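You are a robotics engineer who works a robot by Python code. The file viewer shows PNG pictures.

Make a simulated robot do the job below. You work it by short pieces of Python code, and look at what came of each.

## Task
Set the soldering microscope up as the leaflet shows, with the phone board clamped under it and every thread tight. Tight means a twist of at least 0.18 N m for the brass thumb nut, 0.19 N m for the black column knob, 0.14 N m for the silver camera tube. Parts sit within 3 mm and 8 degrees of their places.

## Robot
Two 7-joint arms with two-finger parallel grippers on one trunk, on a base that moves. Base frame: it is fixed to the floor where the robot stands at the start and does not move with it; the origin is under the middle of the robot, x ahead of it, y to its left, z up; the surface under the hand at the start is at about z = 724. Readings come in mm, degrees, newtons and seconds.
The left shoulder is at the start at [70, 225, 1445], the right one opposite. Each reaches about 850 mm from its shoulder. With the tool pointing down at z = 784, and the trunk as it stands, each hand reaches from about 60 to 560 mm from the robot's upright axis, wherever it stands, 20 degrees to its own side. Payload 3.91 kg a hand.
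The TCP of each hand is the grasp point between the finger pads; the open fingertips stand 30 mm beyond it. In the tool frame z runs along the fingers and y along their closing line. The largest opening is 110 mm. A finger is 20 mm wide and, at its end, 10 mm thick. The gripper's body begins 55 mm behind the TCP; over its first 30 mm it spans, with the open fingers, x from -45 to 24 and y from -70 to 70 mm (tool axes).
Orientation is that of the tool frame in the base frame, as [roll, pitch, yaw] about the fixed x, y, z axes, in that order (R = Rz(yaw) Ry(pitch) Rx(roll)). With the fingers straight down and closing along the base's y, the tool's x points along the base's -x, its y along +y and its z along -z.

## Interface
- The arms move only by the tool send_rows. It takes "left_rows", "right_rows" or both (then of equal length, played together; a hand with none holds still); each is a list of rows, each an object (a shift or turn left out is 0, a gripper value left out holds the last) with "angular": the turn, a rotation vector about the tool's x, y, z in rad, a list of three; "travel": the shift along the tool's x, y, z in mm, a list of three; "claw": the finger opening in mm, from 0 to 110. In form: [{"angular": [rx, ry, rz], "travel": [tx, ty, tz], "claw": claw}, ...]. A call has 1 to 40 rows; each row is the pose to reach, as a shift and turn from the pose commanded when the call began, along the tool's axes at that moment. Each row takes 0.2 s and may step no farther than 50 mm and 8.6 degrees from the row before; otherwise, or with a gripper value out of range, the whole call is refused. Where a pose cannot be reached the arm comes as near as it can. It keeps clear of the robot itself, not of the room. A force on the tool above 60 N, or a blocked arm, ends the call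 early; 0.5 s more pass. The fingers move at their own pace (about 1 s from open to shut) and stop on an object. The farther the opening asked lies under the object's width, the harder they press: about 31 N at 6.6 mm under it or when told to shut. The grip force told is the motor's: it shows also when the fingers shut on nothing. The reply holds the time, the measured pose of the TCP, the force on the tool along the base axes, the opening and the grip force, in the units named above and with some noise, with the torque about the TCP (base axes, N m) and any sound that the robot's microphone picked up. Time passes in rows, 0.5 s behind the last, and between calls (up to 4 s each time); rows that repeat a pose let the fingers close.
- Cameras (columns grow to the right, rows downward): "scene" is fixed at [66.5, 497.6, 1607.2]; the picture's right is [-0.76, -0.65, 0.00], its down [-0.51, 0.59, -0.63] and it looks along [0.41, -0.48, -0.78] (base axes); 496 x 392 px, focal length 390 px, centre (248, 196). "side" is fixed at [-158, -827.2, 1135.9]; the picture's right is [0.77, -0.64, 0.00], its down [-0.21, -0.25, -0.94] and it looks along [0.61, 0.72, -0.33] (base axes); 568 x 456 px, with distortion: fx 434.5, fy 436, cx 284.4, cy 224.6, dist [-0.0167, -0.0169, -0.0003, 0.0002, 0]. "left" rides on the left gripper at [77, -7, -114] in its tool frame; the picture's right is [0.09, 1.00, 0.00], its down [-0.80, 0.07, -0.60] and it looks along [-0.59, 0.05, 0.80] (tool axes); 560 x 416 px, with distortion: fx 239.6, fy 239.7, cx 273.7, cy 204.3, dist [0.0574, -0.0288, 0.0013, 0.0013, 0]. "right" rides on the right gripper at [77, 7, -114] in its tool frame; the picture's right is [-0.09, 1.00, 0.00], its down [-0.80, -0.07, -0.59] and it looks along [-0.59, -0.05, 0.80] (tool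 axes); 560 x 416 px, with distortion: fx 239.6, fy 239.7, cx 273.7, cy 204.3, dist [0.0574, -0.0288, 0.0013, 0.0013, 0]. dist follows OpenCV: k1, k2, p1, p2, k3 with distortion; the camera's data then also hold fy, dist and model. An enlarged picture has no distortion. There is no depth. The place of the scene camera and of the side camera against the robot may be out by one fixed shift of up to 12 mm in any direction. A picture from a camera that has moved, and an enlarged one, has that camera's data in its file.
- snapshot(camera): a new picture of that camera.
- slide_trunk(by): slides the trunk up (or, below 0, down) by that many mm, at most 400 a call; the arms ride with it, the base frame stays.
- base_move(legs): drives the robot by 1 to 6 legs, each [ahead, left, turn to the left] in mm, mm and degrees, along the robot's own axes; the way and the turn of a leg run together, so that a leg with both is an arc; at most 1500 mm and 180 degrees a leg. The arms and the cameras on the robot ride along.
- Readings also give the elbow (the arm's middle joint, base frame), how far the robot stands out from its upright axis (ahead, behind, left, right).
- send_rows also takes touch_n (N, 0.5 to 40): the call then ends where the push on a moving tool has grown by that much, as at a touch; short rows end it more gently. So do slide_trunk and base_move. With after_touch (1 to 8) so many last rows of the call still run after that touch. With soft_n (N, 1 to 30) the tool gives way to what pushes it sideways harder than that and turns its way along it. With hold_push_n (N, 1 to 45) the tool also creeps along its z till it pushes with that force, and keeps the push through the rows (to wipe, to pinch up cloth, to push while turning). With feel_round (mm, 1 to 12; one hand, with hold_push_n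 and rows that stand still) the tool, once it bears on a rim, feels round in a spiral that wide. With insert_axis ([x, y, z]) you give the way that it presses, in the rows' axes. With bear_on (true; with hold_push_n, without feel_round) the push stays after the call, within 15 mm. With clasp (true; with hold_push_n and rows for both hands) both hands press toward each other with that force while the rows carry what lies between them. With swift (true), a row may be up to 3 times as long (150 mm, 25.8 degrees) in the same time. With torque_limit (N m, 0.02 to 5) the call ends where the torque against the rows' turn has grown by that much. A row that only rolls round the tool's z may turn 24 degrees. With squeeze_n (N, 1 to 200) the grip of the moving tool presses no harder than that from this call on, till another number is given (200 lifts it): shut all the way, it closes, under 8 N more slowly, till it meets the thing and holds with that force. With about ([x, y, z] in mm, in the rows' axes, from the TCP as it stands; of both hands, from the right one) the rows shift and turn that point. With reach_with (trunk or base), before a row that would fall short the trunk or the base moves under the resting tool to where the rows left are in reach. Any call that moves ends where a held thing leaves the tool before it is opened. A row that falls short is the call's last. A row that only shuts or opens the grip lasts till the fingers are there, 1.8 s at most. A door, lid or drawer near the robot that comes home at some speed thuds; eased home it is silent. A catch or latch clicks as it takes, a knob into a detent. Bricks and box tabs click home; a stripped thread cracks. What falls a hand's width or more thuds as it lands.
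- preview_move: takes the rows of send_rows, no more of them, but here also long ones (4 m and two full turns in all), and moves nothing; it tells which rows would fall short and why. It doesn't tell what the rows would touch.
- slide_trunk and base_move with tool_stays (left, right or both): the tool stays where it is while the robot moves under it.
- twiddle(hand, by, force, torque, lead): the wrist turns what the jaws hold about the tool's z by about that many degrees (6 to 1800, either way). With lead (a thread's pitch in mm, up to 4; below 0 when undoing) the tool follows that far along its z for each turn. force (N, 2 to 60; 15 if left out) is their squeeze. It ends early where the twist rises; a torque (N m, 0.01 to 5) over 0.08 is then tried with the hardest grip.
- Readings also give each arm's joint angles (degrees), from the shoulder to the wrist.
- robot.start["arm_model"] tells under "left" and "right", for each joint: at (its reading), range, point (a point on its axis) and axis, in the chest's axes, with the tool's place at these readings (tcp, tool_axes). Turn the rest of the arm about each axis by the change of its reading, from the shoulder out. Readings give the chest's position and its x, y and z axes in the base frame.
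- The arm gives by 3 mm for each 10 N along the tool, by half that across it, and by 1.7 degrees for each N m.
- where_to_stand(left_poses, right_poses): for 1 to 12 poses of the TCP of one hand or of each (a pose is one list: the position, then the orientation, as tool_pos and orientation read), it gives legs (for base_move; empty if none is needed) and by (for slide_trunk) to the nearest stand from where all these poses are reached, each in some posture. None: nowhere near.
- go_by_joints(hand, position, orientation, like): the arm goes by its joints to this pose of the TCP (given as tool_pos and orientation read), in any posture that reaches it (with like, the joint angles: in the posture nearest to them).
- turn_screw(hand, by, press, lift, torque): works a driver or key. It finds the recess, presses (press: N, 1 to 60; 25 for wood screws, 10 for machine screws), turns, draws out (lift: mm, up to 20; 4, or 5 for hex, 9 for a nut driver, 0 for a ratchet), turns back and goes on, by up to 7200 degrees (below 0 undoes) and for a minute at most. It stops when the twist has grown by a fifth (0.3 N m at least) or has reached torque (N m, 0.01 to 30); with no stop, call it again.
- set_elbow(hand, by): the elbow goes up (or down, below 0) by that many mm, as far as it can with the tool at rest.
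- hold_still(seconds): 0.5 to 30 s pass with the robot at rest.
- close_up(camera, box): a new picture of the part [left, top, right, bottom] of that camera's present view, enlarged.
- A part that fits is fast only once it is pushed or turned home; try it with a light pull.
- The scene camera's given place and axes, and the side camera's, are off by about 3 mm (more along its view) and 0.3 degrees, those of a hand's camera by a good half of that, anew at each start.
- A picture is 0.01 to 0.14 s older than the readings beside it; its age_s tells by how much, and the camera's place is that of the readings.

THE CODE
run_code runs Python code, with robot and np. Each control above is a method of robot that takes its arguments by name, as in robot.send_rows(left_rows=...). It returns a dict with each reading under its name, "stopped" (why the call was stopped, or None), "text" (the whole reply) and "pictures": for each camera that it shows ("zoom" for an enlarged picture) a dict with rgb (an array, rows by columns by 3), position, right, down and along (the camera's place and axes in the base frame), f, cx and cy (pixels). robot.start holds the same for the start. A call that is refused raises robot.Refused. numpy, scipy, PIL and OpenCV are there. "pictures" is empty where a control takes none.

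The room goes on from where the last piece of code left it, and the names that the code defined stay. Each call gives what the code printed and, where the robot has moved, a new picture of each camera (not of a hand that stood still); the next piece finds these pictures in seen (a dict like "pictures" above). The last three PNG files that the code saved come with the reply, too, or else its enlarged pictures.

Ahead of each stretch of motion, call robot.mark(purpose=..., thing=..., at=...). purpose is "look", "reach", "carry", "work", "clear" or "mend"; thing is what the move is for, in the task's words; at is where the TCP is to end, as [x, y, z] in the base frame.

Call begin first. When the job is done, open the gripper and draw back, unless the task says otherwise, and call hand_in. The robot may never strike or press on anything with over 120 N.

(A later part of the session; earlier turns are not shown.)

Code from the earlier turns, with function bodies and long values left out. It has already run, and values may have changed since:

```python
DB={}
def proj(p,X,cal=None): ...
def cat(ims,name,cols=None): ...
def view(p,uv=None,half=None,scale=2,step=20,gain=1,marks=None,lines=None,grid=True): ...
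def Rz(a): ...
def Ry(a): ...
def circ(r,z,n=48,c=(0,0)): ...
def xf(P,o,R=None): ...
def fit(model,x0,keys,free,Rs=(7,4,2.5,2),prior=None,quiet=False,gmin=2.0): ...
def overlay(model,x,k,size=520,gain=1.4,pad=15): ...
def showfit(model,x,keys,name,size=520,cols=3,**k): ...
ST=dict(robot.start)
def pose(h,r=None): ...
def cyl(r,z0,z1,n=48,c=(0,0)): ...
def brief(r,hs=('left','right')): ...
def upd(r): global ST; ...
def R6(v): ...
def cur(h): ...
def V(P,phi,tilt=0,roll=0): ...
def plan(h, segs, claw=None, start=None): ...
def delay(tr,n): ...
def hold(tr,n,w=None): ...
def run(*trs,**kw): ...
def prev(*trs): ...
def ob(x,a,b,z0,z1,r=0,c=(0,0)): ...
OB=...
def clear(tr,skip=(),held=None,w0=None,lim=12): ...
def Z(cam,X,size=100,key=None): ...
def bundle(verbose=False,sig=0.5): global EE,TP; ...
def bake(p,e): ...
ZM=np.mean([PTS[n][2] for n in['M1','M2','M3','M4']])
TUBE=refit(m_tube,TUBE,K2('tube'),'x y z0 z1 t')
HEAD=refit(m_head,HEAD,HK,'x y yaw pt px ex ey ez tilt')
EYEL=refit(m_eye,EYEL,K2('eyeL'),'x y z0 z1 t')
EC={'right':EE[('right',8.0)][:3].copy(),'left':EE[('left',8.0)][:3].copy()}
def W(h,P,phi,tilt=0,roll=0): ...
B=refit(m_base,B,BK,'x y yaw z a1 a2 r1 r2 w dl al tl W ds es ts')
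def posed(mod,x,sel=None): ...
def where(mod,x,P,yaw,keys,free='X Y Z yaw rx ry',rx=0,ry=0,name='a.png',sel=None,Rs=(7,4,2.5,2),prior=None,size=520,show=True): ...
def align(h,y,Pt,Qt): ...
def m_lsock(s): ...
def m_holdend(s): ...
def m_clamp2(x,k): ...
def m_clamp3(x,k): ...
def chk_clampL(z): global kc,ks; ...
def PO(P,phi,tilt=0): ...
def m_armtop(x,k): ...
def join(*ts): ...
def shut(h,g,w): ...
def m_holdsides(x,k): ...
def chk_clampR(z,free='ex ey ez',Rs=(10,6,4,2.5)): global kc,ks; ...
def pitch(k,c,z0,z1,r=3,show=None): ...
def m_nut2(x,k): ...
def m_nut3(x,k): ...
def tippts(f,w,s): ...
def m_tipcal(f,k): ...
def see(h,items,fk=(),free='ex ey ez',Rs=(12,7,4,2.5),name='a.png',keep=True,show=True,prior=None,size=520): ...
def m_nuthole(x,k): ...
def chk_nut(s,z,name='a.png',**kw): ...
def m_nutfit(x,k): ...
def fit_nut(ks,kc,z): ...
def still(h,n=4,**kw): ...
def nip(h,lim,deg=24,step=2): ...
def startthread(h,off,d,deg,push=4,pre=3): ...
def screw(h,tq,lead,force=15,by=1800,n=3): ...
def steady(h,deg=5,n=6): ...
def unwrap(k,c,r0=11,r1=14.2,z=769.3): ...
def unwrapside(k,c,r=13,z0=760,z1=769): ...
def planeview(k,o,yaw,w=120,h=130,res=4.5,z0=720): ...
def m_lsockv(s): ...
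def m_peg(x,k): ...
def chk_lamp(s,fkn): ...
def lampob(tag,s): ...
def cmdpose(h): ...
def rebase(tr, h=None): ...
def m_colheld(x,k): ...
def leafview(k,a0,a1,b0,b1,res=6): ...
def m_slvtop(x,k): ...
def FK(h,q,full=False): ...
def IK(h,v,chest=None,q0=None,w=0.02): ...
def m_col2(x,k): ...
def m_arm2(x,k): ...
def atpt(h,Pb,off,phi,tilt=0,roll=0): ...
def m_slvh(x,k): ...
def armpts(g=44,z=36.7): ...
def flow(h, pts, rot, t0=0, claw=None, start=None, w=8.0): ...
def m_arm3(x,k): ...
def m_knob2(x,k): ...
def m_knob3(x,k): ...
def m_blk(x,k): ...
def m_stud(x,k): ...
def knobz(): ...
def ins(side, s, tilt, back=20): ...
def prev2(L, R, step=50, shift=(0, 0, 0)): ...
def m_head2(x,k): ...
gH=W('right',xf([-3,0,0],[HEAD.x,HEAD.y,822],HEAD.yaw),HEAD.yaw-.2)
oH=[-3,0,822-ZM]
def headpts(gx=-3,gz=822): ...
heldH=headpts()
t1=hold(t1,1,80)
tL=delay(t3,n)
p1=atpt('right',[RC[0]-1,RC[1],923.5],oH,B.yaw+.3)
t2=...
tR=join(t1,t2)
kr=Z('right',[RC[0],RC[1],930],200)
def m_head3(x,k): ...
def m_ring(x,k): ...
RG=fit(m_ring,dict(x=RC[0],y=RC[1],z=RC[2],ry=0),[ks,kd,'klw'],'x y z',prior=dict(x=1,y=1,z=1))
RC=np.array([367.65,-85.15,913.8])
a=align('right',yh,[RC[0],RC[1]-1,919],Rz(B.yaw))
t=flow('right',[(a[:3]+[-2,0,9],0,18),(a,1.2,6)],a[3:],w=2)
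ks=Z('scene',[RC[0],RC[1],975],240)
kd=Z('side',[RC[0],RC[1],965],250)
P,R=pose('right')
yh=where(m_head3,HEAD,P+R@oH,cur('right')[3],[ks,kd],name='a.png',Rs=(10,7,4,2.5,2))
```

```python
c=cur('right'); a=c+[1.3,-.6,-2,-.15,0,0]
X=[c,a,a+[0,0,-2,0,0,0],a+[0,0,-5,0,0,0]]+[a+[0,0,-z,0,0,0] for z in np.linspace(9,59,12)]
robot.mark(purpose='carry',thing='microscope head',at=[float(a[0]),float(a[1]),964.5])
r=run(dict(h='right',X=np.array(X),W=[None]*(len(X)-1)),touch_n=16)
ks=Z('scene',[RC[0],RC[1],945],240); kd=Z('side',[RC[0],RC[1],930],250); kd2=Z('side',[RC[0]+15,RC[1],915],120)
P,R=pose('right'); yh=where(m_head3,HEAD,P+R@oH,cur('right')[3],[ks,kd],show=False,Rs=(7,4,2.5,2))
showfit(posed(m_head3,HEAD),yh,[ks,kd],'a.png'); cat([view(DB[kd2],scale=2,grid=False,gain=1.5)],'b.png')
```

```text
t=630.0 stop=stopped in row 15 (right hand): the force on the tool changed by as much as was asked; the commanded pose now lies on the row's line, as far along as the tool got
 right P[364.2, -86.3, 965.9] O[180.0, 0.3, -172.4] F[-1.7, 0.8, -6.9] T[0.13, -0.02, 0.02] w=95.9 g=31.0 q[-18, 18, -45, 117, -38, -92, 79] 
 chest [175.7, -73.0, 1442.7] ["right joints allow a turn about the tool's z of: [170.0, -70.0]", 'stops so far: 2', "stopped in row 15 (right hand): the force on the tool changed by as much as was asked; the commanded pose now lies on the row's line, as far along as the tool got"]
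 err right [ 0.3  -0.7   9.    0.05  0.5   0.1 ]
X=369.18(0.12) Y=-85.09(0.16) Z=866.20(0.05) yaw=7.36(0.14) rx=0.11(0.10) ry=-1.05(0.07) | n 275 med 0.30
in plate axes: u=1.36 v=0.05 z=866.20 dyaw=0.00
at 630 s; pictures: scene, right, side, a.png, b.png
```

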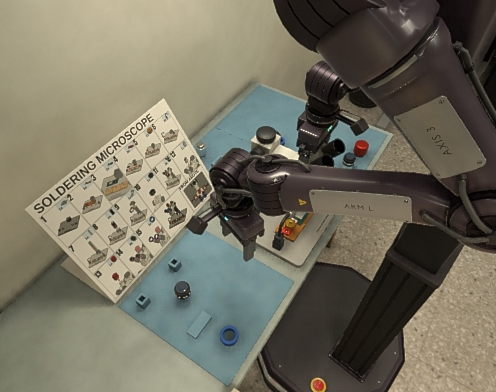

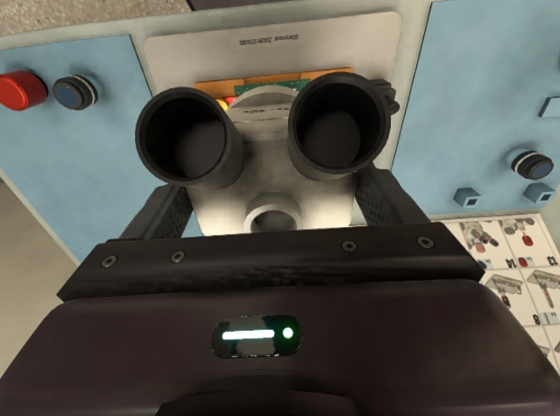

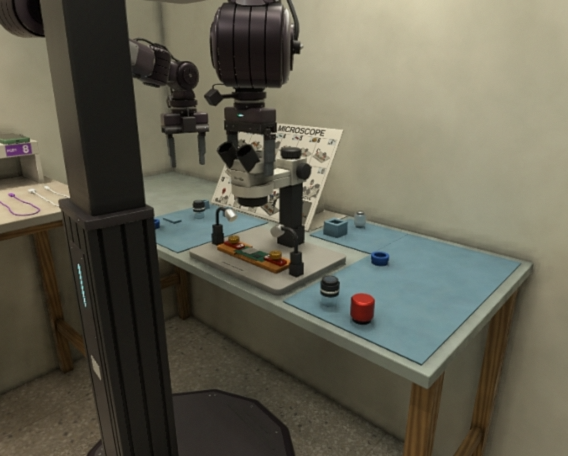

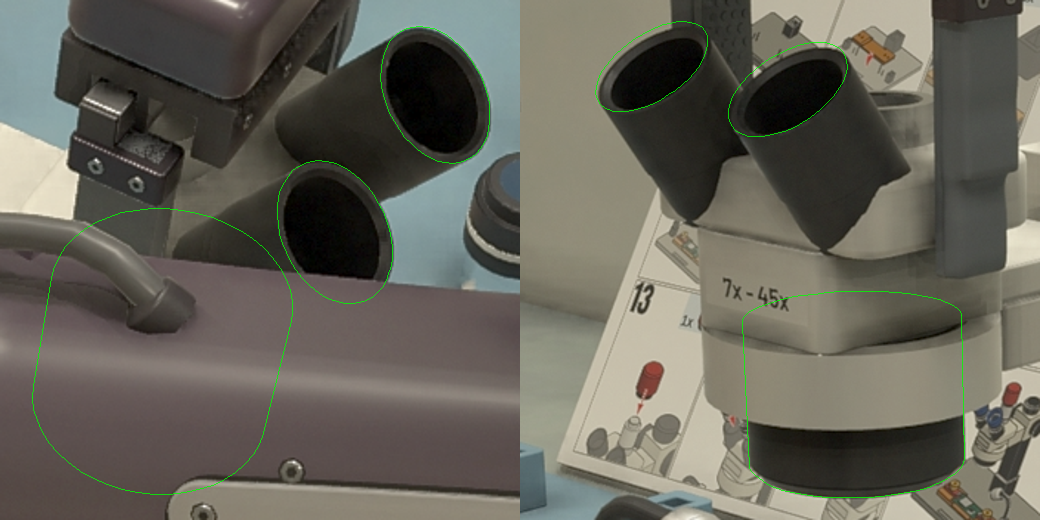

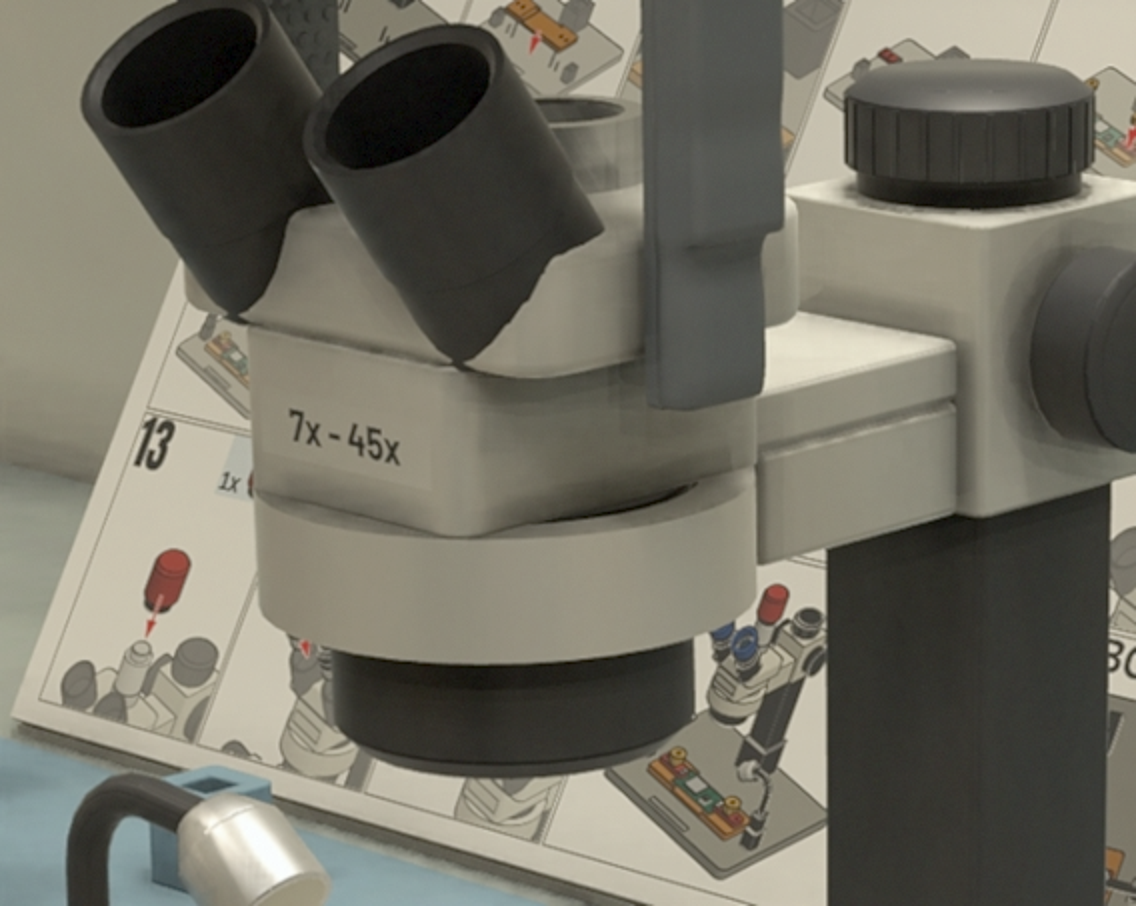

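```python
HM=dict(x=RC[0],y=RC[1],yaw=B.yaw); DZ=866.2-ZM
OB['mHead']=ob(HM,75,96,865,822+DZ,5); OB['mPort']=ob(HM,34,34,900,835.4+DZ,17,(13.15,0))
ETP=np.concatenate([xf(xf(np.concatenate([circ(18.5,z,36) for z in np.arange(-30,.1,3)]),[-48,s*29,848.8+DZ],Ry(-36)),[RC[0],RC[1],0],B.yaw) for s in(1,-1)])
PT=xf([13.15,0,0],[RC[0],RC[1],835.4+DZ],B.yaw); print('port',PT)
for z in(980,985,990,995,1000): m=ETP[:,2]>=z; print(z,np.linalg.norm(ETP[m,:2]-PT[:2],axis=1).min().round(1))
for tz in(1344,1324,1294,1264):
    v=V([TUBE.x,TUBE.y,774],70); q,e=IK('right',v,[176,-72,tz]); P,R,J=FK('right',q,True); print(tz,q,e,'elbow',np.round(J[3]+[176,-72,tz]),'wrist',np.round(J[4]+[176,-72,tz]))
k=Z('side',[790,-150,800],420); p=DB[k]
g=[proj(p,np.array([[x,y,ZM] for y in(-400,100)])) for x in(800,850,900)]
k2='r0'; cat([view(p,scale=2,grid=True,gain=1.3,lines=g,step=50)],'a.png')
```

```text
port [380.69 -83.47 978.77]
980 38.6
985 41.5
990 44.5
995 47.5
1000 51.6
1344 [49, -18, -15, 7, 0, -58, -46] 7.8 elbow [ 468. -199. 1174.] wrist [ 682. -107. 1008.]
1324 [45, -18, -16, 17, 1, -64, -47] 0.0 elbow [ 455. -198. 1138.] wrist [683. -95. 999.]
1294 [38, -15, -18, 34, 2, -75, -48] 0.0 elbow [ 434. -213. 1080.] wrist [ 681. -106.  985.]
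1264 [35, -15, -19, 44, 2, -81, -48] 0.0 elbow [ 422. -212. 1040.] wrist [677. -98. 980.]
at 630 s; pictures: a.png
```

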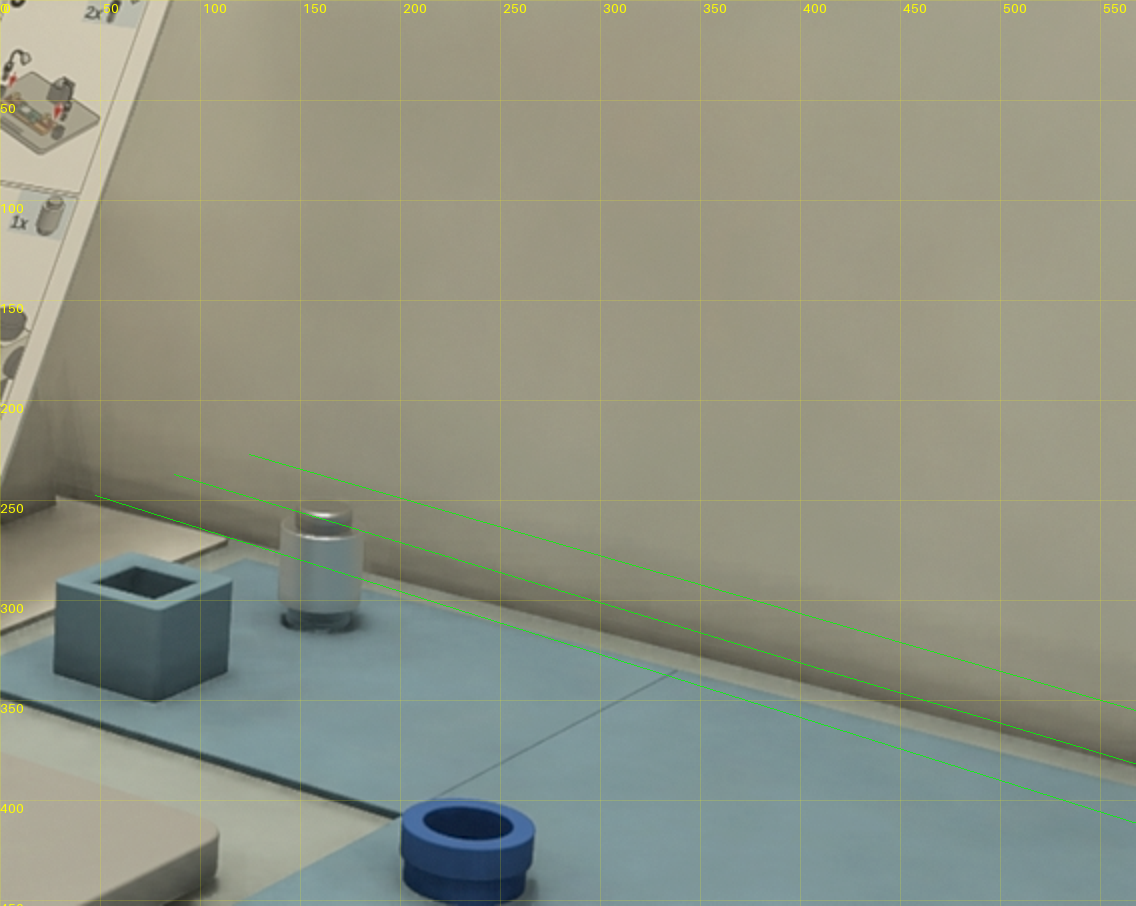

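```python
def ins2(side,s,lean,flip=False,back=22,roll=0):
    g=xf([-48-0.588*s,side*29,848.8+DZ+0.809*s],[RC[0],RC[1],0],B.yaw)
    v=V(g,B.yaw+((-180*side) if flip else 0),-lean if flip else lean,roll); v[:3]-=R6(v)@[0,0,back]; return v
rup=cur('right')+[0,0,45,0,0,0]; raway=V([480,-380,900],7)
for sh in(125,175,225):
  for flip in(False,True):
    for lean in(0,18):
      S=np.r_[sh,0,0,0,0,0]; pt=(36-lean) if flip else (lean-36); ph=-110 if flip else -20
      L=[V([420,230,900],-90),None,V([EYEL.x,EYEL.y,780],ph,pt)+S*(1 if sh<200 else .6),V([380,150,950],ph,pt/2)+S,ins2(1,45,lean,flip)+[0,90,0,0,0,0]+S,ins2(1,45,lean,flip)+S,ins2(1,14,lean,flip)+S,ins2(1,58,lean,flip)+S]
      print(sh,flip,lean,end=' '); prev2(L,[rup,raway]+[None]*6)
```

```text
125 False 0 [1, 2, 4, 5, 6, 7, 8, 9] left hand would fall short: row 4, 5, 6, 7, 8, 9 (row 4: the arm is stretched; short by 5.0 mm and 2.0 degrees; the last pose is in reach with the trunk moved by -550.0 mm; with reach_with the robot looks for a place from which the rows are in reach)
125 False 18 [1, 2, 4, 5, 6, 7, 8, 9] left hand would fall short: row 5, 6, 7, 8, 9 (row 5: the arm would meet the robot's body; short by 6.0 mm and 0.0 degrees; no clear posture reaches the last pose from here; it does with the base -71.0 mm ahead and -71.0 to the left; with reach_with the robot looks for a place from which the rows are in reach)
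125 True 0 [1, 2, 3, 4, 6, 7, 8, 9] left hand would fall short: row 3, 4, 5, 6, 7, 8, 9 (row 3: the arm is stretched; short by 5.0 mm and 1.0 degrees; the last pose is in reach with the trunk moved by -150.0 mm; with reach_with the robot looks for a place from which the rows are in reach)
125 True 18 [1, 2, 3, 4, 6, 7, 8, 9] left hand would fall short: row 7, 9 (row 7: the arm would meet the robot's body; short by 90.0 mm and 1.0 degrees; no clear posture reaches the last pose from here; it does with the base -100.0 mm ahead and 0.0 to the left; with reach_with the robot looks for a place from which the rows are in reach)
175 False 0 [1, 2, 4, 5, 6, 7, 8, 9] left hand would fall short: row 4, 5, 6, 7, 8, 9 (row 4: the arm is stretched; short by 28.0 mm and 9.0 degrees; the last pose is in reach with the trunk moved by -50.0 mm; with reach_with the robot looks for a place from which the rows are in reach)
175 False 18 [1, 2, 4, 5, 6, 7, 8, 9] left hand would fall short: row 6, 7, 8, 9 (row 6: joint 5, 7 at its end (1 is at the shoulder); short by 43.0 mm and 9.0 degrees; the last pose is in reach with the trunk moved by -50.0 mm; with reach_with the robot looks for a place from which the rows are in reach)
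175 True 0 [1, 2, 3, 4, 6, 7, 8, 9] left hand would fall short: row 3, 4, 5, 6, 7, 8, 9 (row 3: the arm is stretched; short by 25.0 mm and 4.0 degrees; another posture of the arm reaches the last pose; with reach_with the robot looks for a place from which the rows are in reach)
175 True 18 [1, 2, 3, 4, 6, 7, 8, 9] every row is in reach
225 False 0 [1, 2, 4, 5, 6, 7, 8, 9] left hand would fall short: row 4, 5, 6, 7, 8, 9 (row 4: the arm is stretched; short by 8.0 mm and 3.0 degrees; another posture of the arm reaches the last pose; with reach_with the robot looks for a place from which the rows are in reach)
225 False 18 [1, 2, 4, 5, 6, 7, 8, 9] left hand would fall short: row 6, 7, 8, 9 (row 6: the arm would meet the robot's body; short by 177.0 mm and 37.0 degrees; the last pose is in reach with the trunk moved by -100.0 mm; with reach_with the robot looks for a place from which the rows are in reach)
225 True 0 [1, 2, 3, 4, 6, 7, 8, 9] left hand would fall short: row 3 (row 3: the arm is stretched; short by 8.0 mm and 2.0 degrees; another posture of the arm reaches the last pose; with reach_with the robot looks for a place from which the rows are in reach)
225 True 18 [1, 2, 3, 4, 6, 7, 8, 9] every row is in reach
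at 630 s; pictures: scene, side
```

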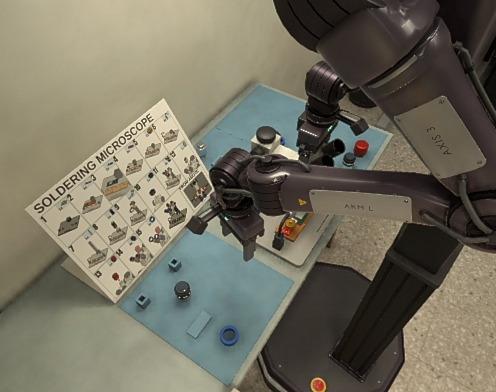

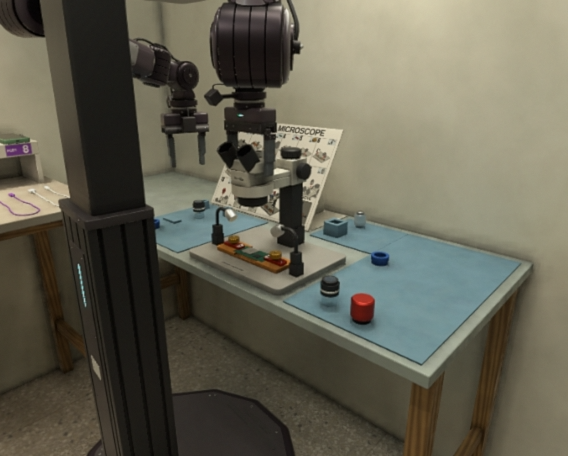

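```python
OB['mTubes']=ob(HM,50,95,960,1003.5,10,(-40,0))
OB['wall']=ob(dict(x=818,y=-74,yaw=B.yaw),200,1500,600,1500,0,(100,0))
c=cur('right')
hT=V([TUBE.x-2,TUBE.y-3,948],B.yaw)
t3=flow('right',[(c[:3]+np.r_[Rz(B.yaw)@[12,0,42]],0,20),([560,-70,1008],1.6,36),(hT,2.4,34)],[B.yaw,0,0],claw=[(11,52)])
tR=delay(t3,1); tR['W'][0]=110
tL=flow('left',[([435,280,975],0,14)],[-115,10,0],w=3); tL=delay(tL,1)
clear(tR,lim=25); prev(tL,tR); print(np.round(tR['X'][:,:4]))
low=dict(h='right',X=np.array([tR['X'][-1]+[0,0,-z,0,0,0] for z in np.linspace(0,174,12)]),W=[None]*11); clear(low,w0=52,lim=40)
```

```text
turn ends at row 2.0, way at 15.8
turn ends at row 7.8, way at 11.6
clear right 17 rows {'mRing': (23.7, 1), 'mHead': (7.3, 4), 'mTubes': (10.4, 1), 'leaflet': (22.3, 17)}
17 rows: right hand would fall short: row 13, 14, 15, 16, 17 (row 13: the arm would meet the robot's body; short by 10.0 mm and 0.0 degrees; another posture of the arm reaches the last pose; with reach_with the robot looks for a place from which the rows are in reach)
[[ 364.  -86.  966.    8.]
 [ 364.  -86.  966.    8.]
 [ 365.  -86.  970.    7.]
 [ 370.  -86.  986.    7.]
 [ 376.  -85. 1003.    7.]
 [ 391.  -84. 1008.    7.]
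 [ 423.  -81. 1008.    7.]
 [ 458.  -78. 1008.    7.]
 [ 493.  -75. 1008.    7.]
 [ 529.  -73. 1008.    7.]
 [ 561.  -71. 1005.    7.]
 [ 593.  -71.  997.    7.]
 [ 624.  -72.  987.    7.]
 [ 656.  -74.  977.    7.]
 [ 688.  -75.  966.    7.]
 [ 719.  -76.  956.    7.]
 [ 740.  -77.  949.    7.]
 [ 743.  -77.  948.    7.]]
clear right 11 rows {'wall': (29.3, 11), 'leaflet': (18.4, 7), 'tube': (8.1, 11), 'table': (21.1, 11)}
at 630 s; pictures: scene, side
```

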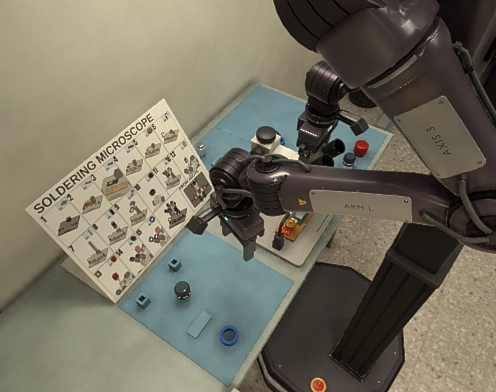

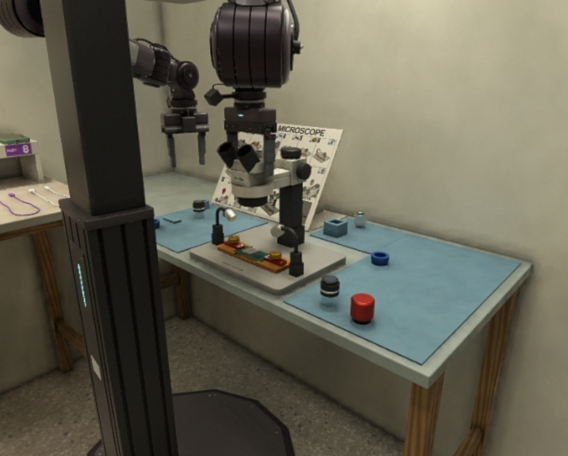

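```python
t3=flow('right',[(c[:3]+np.r_[Rz(B.yaw)@[16,0,30]],0,20),([520,-68,985],1.6,36),([620,-75,950],2.4,34),(hT,2.2,32)],[B.yaw,0,0],claw=[(11,52)])
tR=delay(t3,1); tR['W'][0]=110
clear(tR,lim=25); prev(tL,tR); print(np.round(tR['X'][:,:4]))
```

```text
turn ends at row 2.0, way at 15.0
clear right 17 rows {'mRing': (23.7, 1), 'mHead': (6.9, 5), 'mTubes': (10.4, 1), 'mKnobs': (11.1, 9), 'mBlock': (23.6, 9), 'leaflet': (20.4, 15)}
17 rows: every row is in reach
[[364. -86. 966.   8.]
 [364. -86. 966.   8.]
 [366. -86. 970.   7.]
 [374. -85. 985.   7.]
 [386. -84. 995.   7.]
 [410. -81. 994.   7.]
 [443. -77. 991.   7.]
 [477. -73. 988.   7.]
 [510. -70. 985.   7.]
 [544. -70. 976.   7.]
 [575. -72. 966.   7.]
 [605. -74. 956.   7.]
 [633. -75. 950.   7.]
 [662. -76. 949.   7.]
 [692. -76. 949.   7.]
 [721. -77. 948.   7.]
 [740. -77. 948.   7.]
 [743. -77. 948.   7.]]
at 630 s; pictures: scene, side
```

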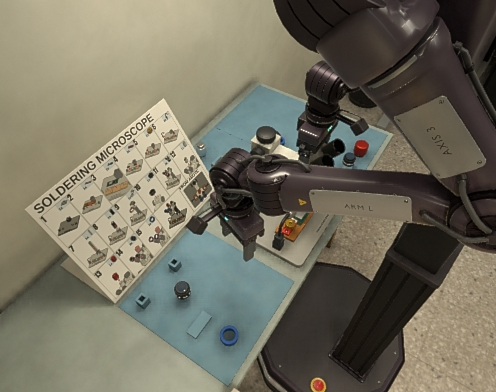

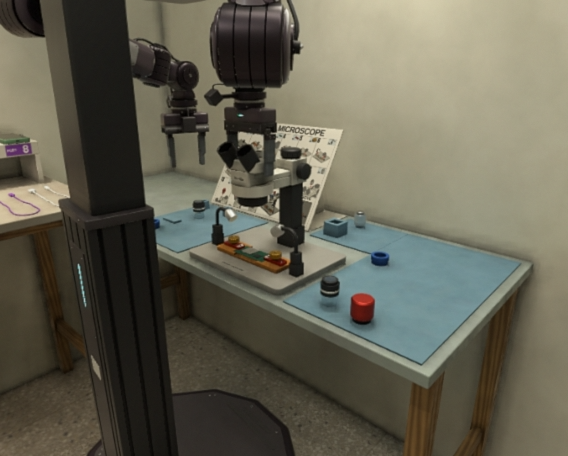

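```python
robot.mark(purpose='reach',thing='silver camera tube',at=[float(TUBE.x),float(TUBE.y),806.])
r=run(tL,tR)
ks=Z('scene',[RC[0],RC[1],945],240); kd=Z('side',[RC[0],RC[1],930],250)
def m_head4(x,k):
    T=lambda P:xf(P,[x.x,x.y,0],x.yaw); S=[]
    if k.startswith('side'): S.append(('hull',T(np.r_[cyl(x.R,ZM+2,770),circ(x.R-2,ZM)]),lambda X,q,p:X[:,2]<745))
    S.append(('loop',T(circ(x.pr,x.pt,48,(x.px,0)))))
    for s in(1,-1):
        F=lambda P:T(xf(P,[x.ex,s*x.ey,x.ez],Ry(-x.tilt)))
        S.append(('loop',F(circ(x.er,0))))
    return S
yh=where(m_head4,HEAD,[RC[0],RC[1],866],B.yaw,[ks,kd])
P,R,J=FK('right',ST['right_joint angles'],True); print(np.round(J+ST['chest position']), ST['right_elbow'],ST['left_elbow'])
```

```text
t=637.7 stop=None
 left P[436.9, 278.6, 976.3] O[-179.9, 10.1, 65.0] F[0.2, -0.1, -0.2] T[-0.01, -0.01, 0.01] w=64.2 g=0.0 q[-24, 77, -12, 114, -62, -16, -9]
 right P[746.0, -75.1, 943.5] O[-179.9, -0.8, -172.8] F[-0.2, 0.1, 0.3] T[0.01, 0.02, 0.0] w=52.5 g=0.0 q[37, -10, -21, 41, -26, -79, 41] 
 chest [180.2, -68.6, 1444.9] ["left joints allow a turn about the tool's z of: [160.0, -190.0]", "right joints allow a turn about the tool's z of: [40.0, -250.0]", 'stops so far: 2']
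 err left [ 1.9 -1.4  1.3  0.   0.1 -0.1]
 err right [ 2.5   1.89 -4.5  -0.16 -0.8  -0.1 ]
X=368.46(0.11) Y=-84.95(0.15) Z=865.41(0.05) yaw=7.47(0.08) rx=-0.04(0.07) ry=-1.40(0.07) | n 370 med 0.32
in plate axes: u=0.66 v=0.28 z=865.41 dyaw=0.10
[[ 245. -223. 1445.]
 [ 245. -293. 1445.]
 [ 299. -276. 1375.]
 [ 438. -232. 1223.]
 [ 695. -130. 1153.]
 [ 744.  -75. 1138.]
 [ 744.  -75. 1083.]] [436.5, -234.0, 1222.4] [232.3, 442.4, 1370.9]
at 638 s; pictures: scene, right, left, side, a.png
```

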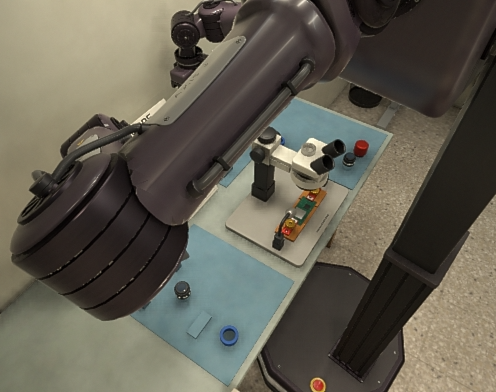

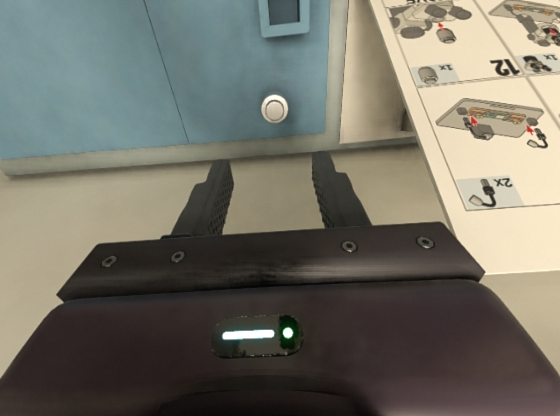

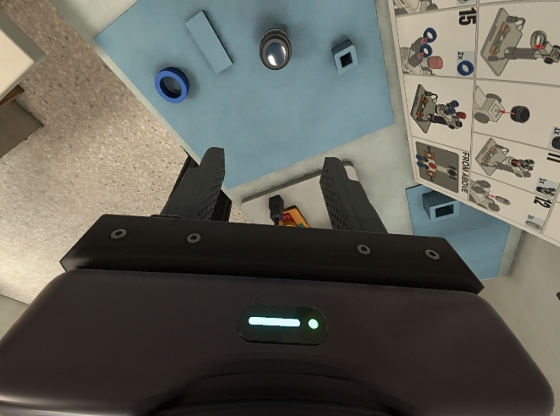

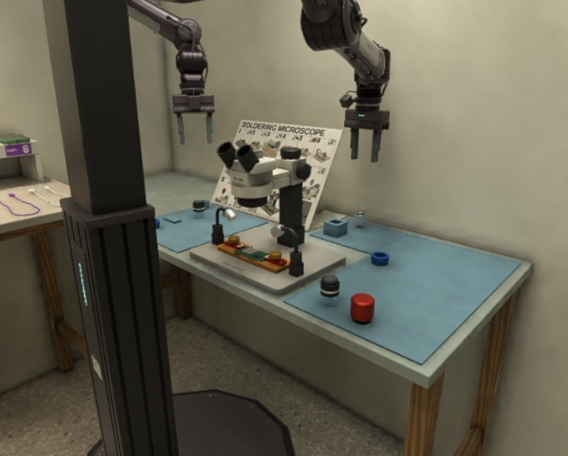

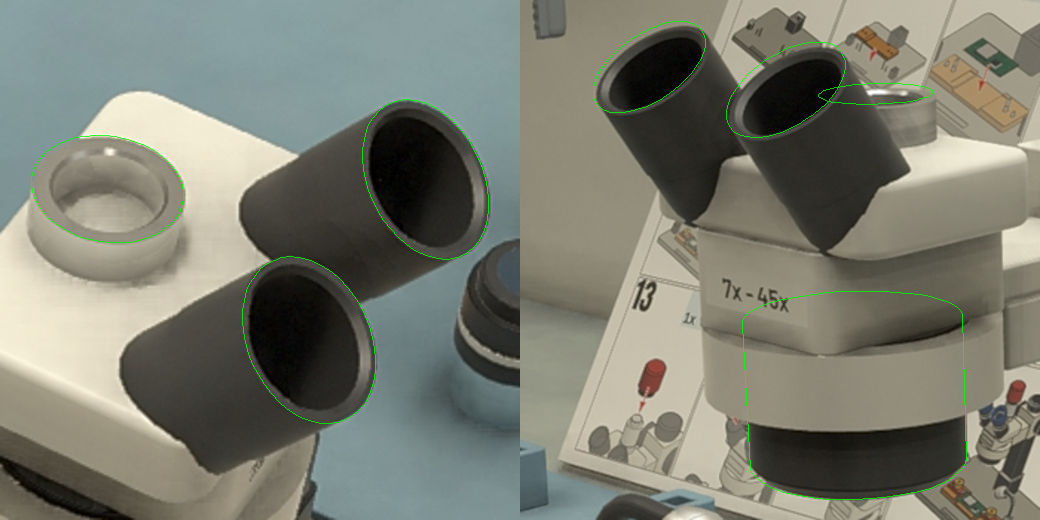

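```python
ksP=Z('scene',PT,90); kdP=Z('side',PT,90); Mc=xf([-48,0,848.8+DZ],[RC[0],RC[1],0],B.yaw); ksE=Z('scene',Mc,130); kdE=Z('side',Mc,130)
def m_port(x,k):
    T=lambda P:xf(P,[x.x,x.y,x.z])
    if k.startswith('side'): return [('hull',T(cyl(x.r,-12,0)),lambda X,q,p:(X[:,2]>x.z-9)&((X-[x.x,x.y,0])@p['right']>3))]
    return [('loop',T(circ(x.r,0))),('loop',T(circ(x.ri,0)))]
PO_=fit(m_port,dict(x=PT[0]-1.5,y=PT[1],z=PT[2],r=16.9,ri=13.3),[ksP,kdP],'x y z r ri',prior=dict(x=2,y=2,z=2,r=.3,ri=.5))
def m_et(x,k):
    S=[]
    for s in(1,-1):
        F=lambda P:xf(xf(P,[0,s*x.ey,0],Ry(-x.tilt)),[x.x,x.y,x.z],x.yaw)
        S.append(('hull',F(cyl(x.er,-30,0)),lambda X,q,p,s=s:(X[:,2]>x.z-17)&((s<0)|(not k.startswith('side'))|((X-[x.x,x.y,0])@p['right']<-8))))
    return S
ET=fit(m_et,dict(x=Mc[0]-2,y=Mc[1],z=Mc[2]-1.5,yaw=B.yaw,tilt=36.5,ey=29,er=18.3),[ksE,kdE],'x y z yaw tilt ey er',prior=dict(x=2,y=2,z=2,yaw=1,tilt=2,ey=.5,er=.5))
cat([overlay(m_port,PO_,ksP,400),overlay(m_port,PO_,kdP,400),overlay(m_et,ET,ksE,400),overlay(m_et,ET,kdE,400)],'b.png',4)
robot.mark(purpose='reach',thing='silver camera tube',at=[float(TUBE.x),float(TUBE.y),806.])
r=upd(robot.slide_trunk(by=-137)); brief(r)
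kr=Z('right',[TUBE.x,TUBE.y,750],110); P=pose('right')[0]; f1=Z('side',P+[0,0,-35],130); f2=Z('scene',P+[0,0,-35],130)
cat([view(DB[k],scale=1,grid=False,gain=1.3) for k in(kr,f1,f2)],'a.png',3)
```

```text
x=378.86(0.06) y=-84.34(0.08) z=977.30(0.08) r=17.01(0.05) ri=13.28(0.05) | n 164 med 0.20
x=318.32(0.05) y=-92.19(0.05) z=989.33(0.04) yaw=7.24(0.06) tilt=35.67(0.21) ey=28.97(0.04) er=18.44(0.03) | n 291 med 0.12
t=639.9 stop=None
 left P[436.6, 277.4, 840.2] O[-179.9, 10.1, 65.0] F[0.3, 0.0, -0.1] T[0.01, 0.01, 0.01] w=64.2 g=0.0 q[-25, 77, -12, 114, -62, -16, -9]
 right P[746.0, -76.8, 806.9] O[-179.8, -0.7, -172.7] F[-0.2, -0.6, -1.1] T[0.01, -0.03, 0.0] w=52.5 g=0.1 q[38, -10, -22, 40, -29, -78, 44] 
 chest [181.4, -70.3, 1307.8] ['stops so far: 2']
at 640 s; pictures: scene, right, left, side, b.png, a.png
```

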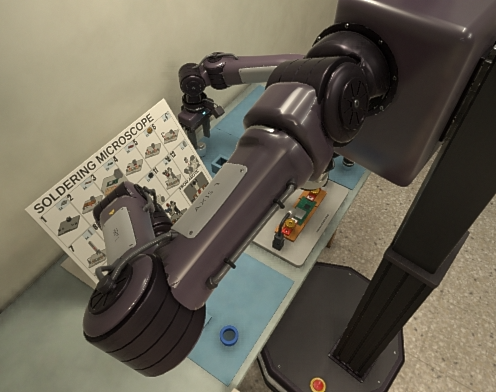

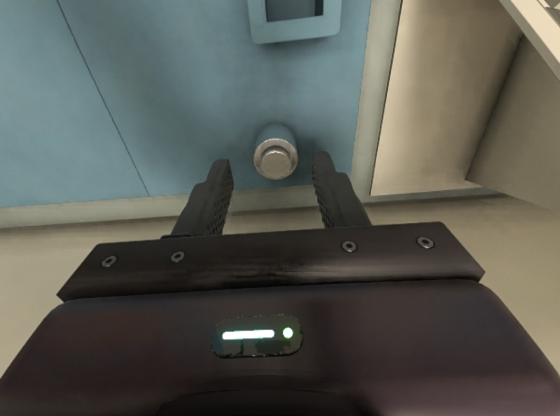

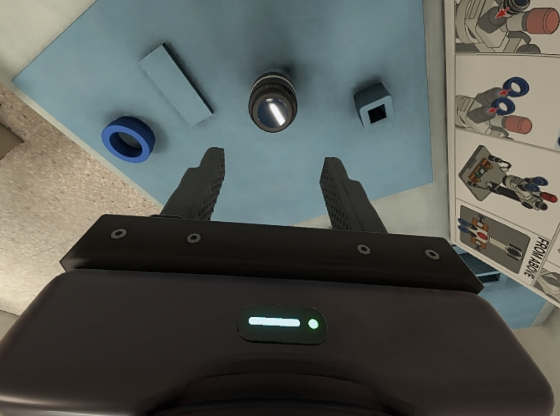

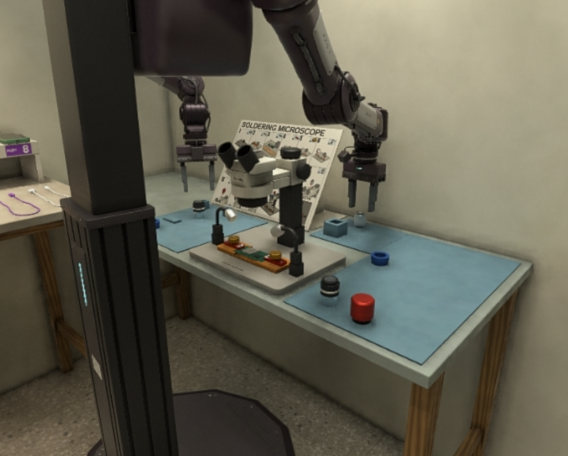

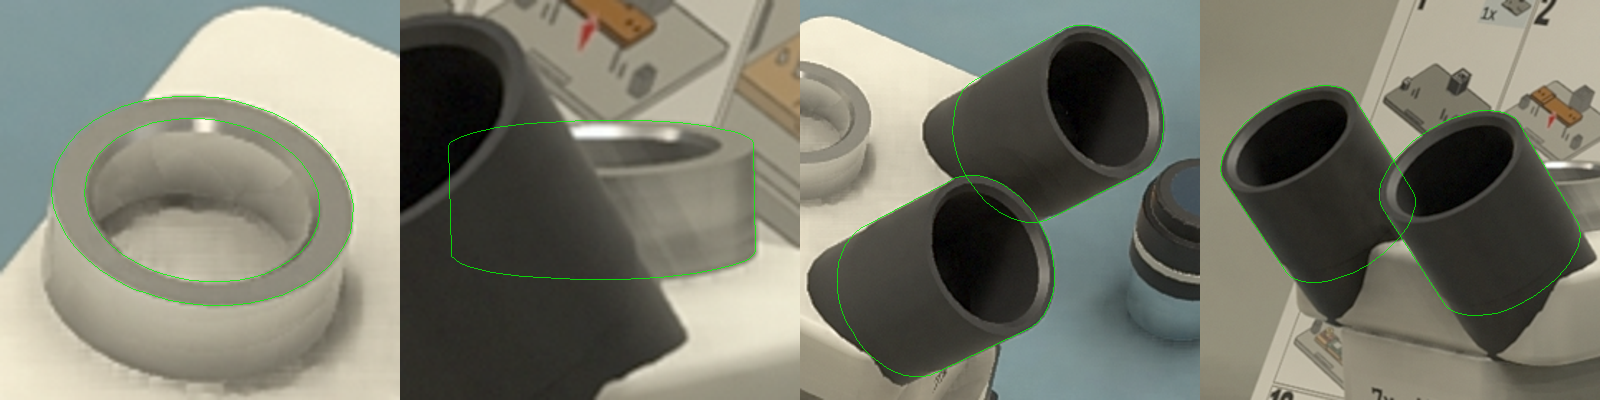

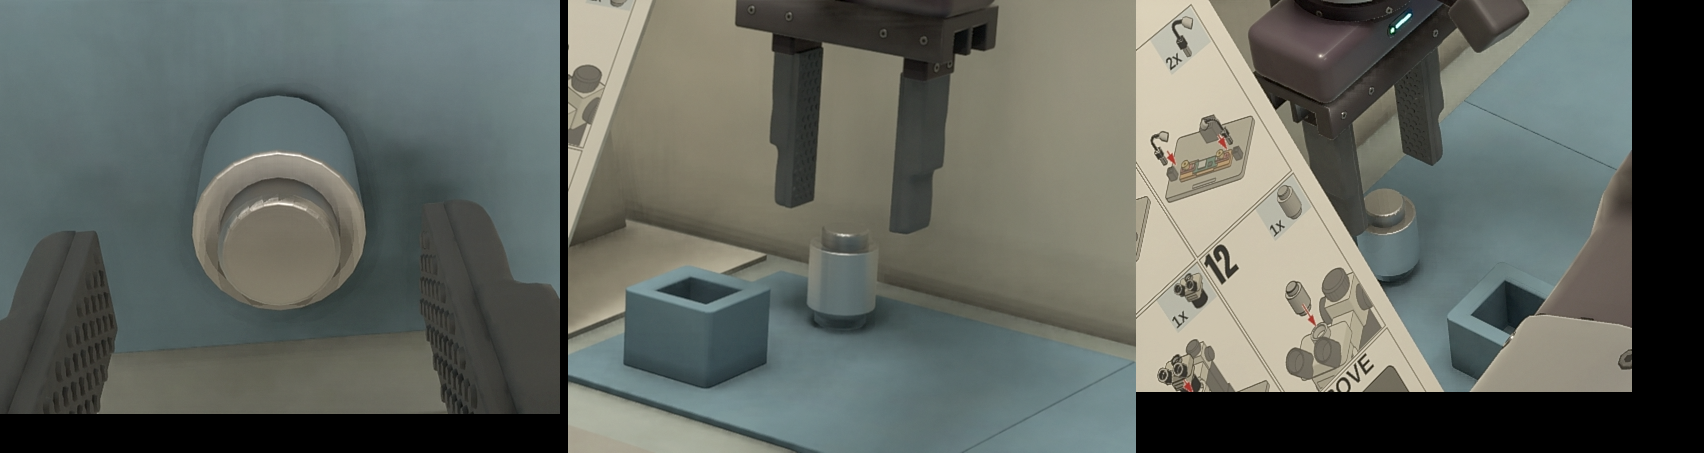

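```python
PT=np.array([PO_.x,PO_.y,PO_.z])
y=see('right',[],fk=[f1,f2],name='b.png'); bake(DB[kr],EE[('right',ST['time'])])
def m_tube2(x,k):
    T=lambda P:xf(P,[x.x,x.y,0])
    S=[('hull',T(cyl(x.r,x.z0,x.z1)),lambda X,q,p:X[:,2]<x.z1+(1 if k.startswith('right') else -1))]
    if not k.startswith('side'): S.append(('loop',T(circ(x.r,x.z1))))
    S.append(('hull',T(cyl(x.r2,x.z1,x.t)),(lambda X,q,p:X[:,2]>x.z1+2) if k.startswith('side') else None))
    if k.startswith('side'): S.append(('hull',T(cyl(x.r3,ZM,x.z0)),lambda X,q,p:X[:,2]<x.z0-4))
    return S
f3=Z('side',[TUBE.x,TUBE.y,745],60)
T2=fit(m_tube2,dict(TUBE,r3=12),[kr,f3,f2],'x y r z0 z1 r2 t r3',prior=dict(x=2,y=2,r=1,z0=2,z1=2,t=2,r2=1,r3=2)); showfit(m_tube2,T2,[kr,f3,f2],'a.png')
```

```text
ex=-0.15(0.08) ey=0.06(0.06) ez=-0.07(0.09) | n 132 med 0.17
true tool [745.85 -76.74 806.83] phi 7.30
x=745.60(0.04) y=-74.19(0.01) r=15.94(0.02) z0=732.12(0.08) z1=762.61(0.11) r2=10.99(0.02) t=769.48(0.10) r3=12.06(0.20) | n 726 med 0.23
at 640 s; pictures: b.png, a.png
```

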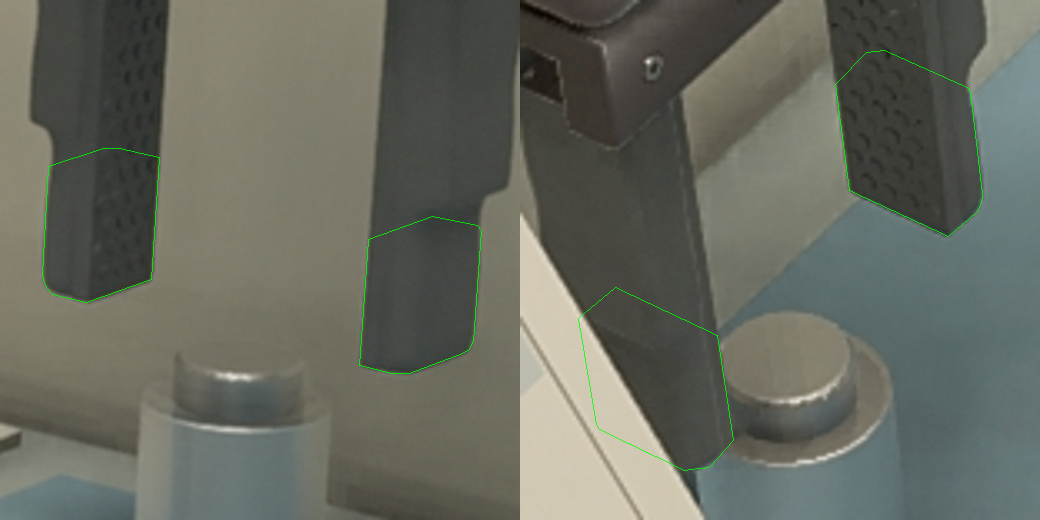

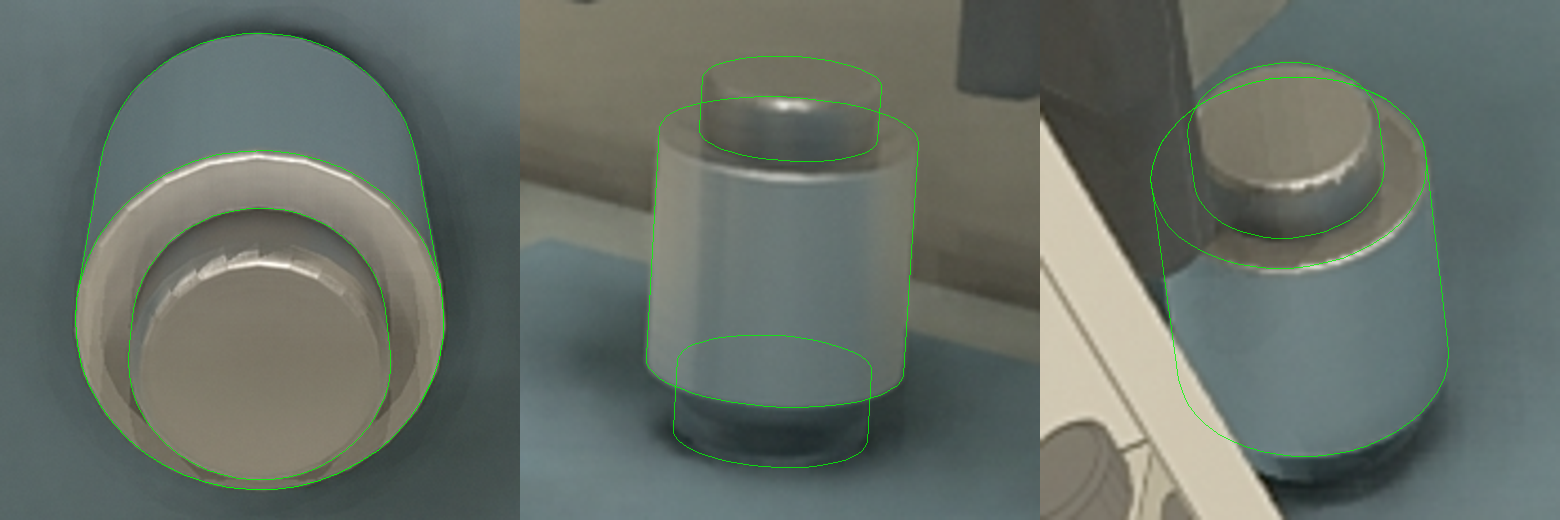

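```python
TUBE.update({k:T2[k] for k in 'x y r z0 z1 r2 t r3'.split()})
gT=W('right',[TUBE.x,TUBE.y-.3,774.5],B.yaw); oT=[0,0,774.5-ZM]
t1=plan('right',[(gT,0,14)]); t1=hold(t1,1); t1=hold(t1,1,20); clear(t1,lim=25); prev(t1)
robot.mark(purpose='reach',thing='silver camera tube',at=[float(v) for v in gT[:3]])
r=run(t1)
kr=Z('right',[TUBE.x,TUBE.y,750],90); cat([view(DB[kr],scale=1.5,grid=False)],'a.png')
if 27<r['right_grip_width']<34:
    robot.mark(purpose='carry',thing='silver camera tube',at=[float(PT[0]),float(PT[1]),1034.])
    r=upd(robot.slide_trunk(by=137)); brief(r)
```

```text
clear right 7 rows {'tube': (1.5, 7), 'wall': (24.0, 1), 'leaflet': (17.5, 3), 'table': (21.7, 7)}
7 rows: every row is in reach
t=642.3 stop=None
 right P[745.6, -73.2, 773.5] O[-179.8, 0.1, -172.9] F[-0.3, -0.1, -0.6] T[0.0, -0.02, 0.02] w=30.6 g=31.0 q[41, -11, -25, 30, -24, -70, 42] 
 chest [181.6, -70.2, 1307.8] ["right joints allow a turn about the tool's z of: [30.0, -230.0]", 'stops so far: 2']
 err right [-0.15  1.35 -1.07 -0.26  0.1  -0.2 ]
t=644.6 stop=None
 left P[437.0, 278.1, 976.2] O[-179.9, 10.1, 65.0] F[-0.2, 0.0, -0.2] T[0.01, 0.0, -0.01] w=64.2 g=0.0 q[-25, 77, -12, 114, -61, -15, -8]
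 right P[747.0, -72.1, 909.0] O[-179.8, 0.0, -172.9] F[0.3, -0.2, -0.7] T[-0.01, 0.01, 0.01] w=30.6 g=31.2 q[41, -11, -25, 31, -24, -70, 42] 
 chest [180.3, -68.8, 1442.0] ['stops so far: 2']
at 645 s; pictures: scene, right, left, side, a.png
```

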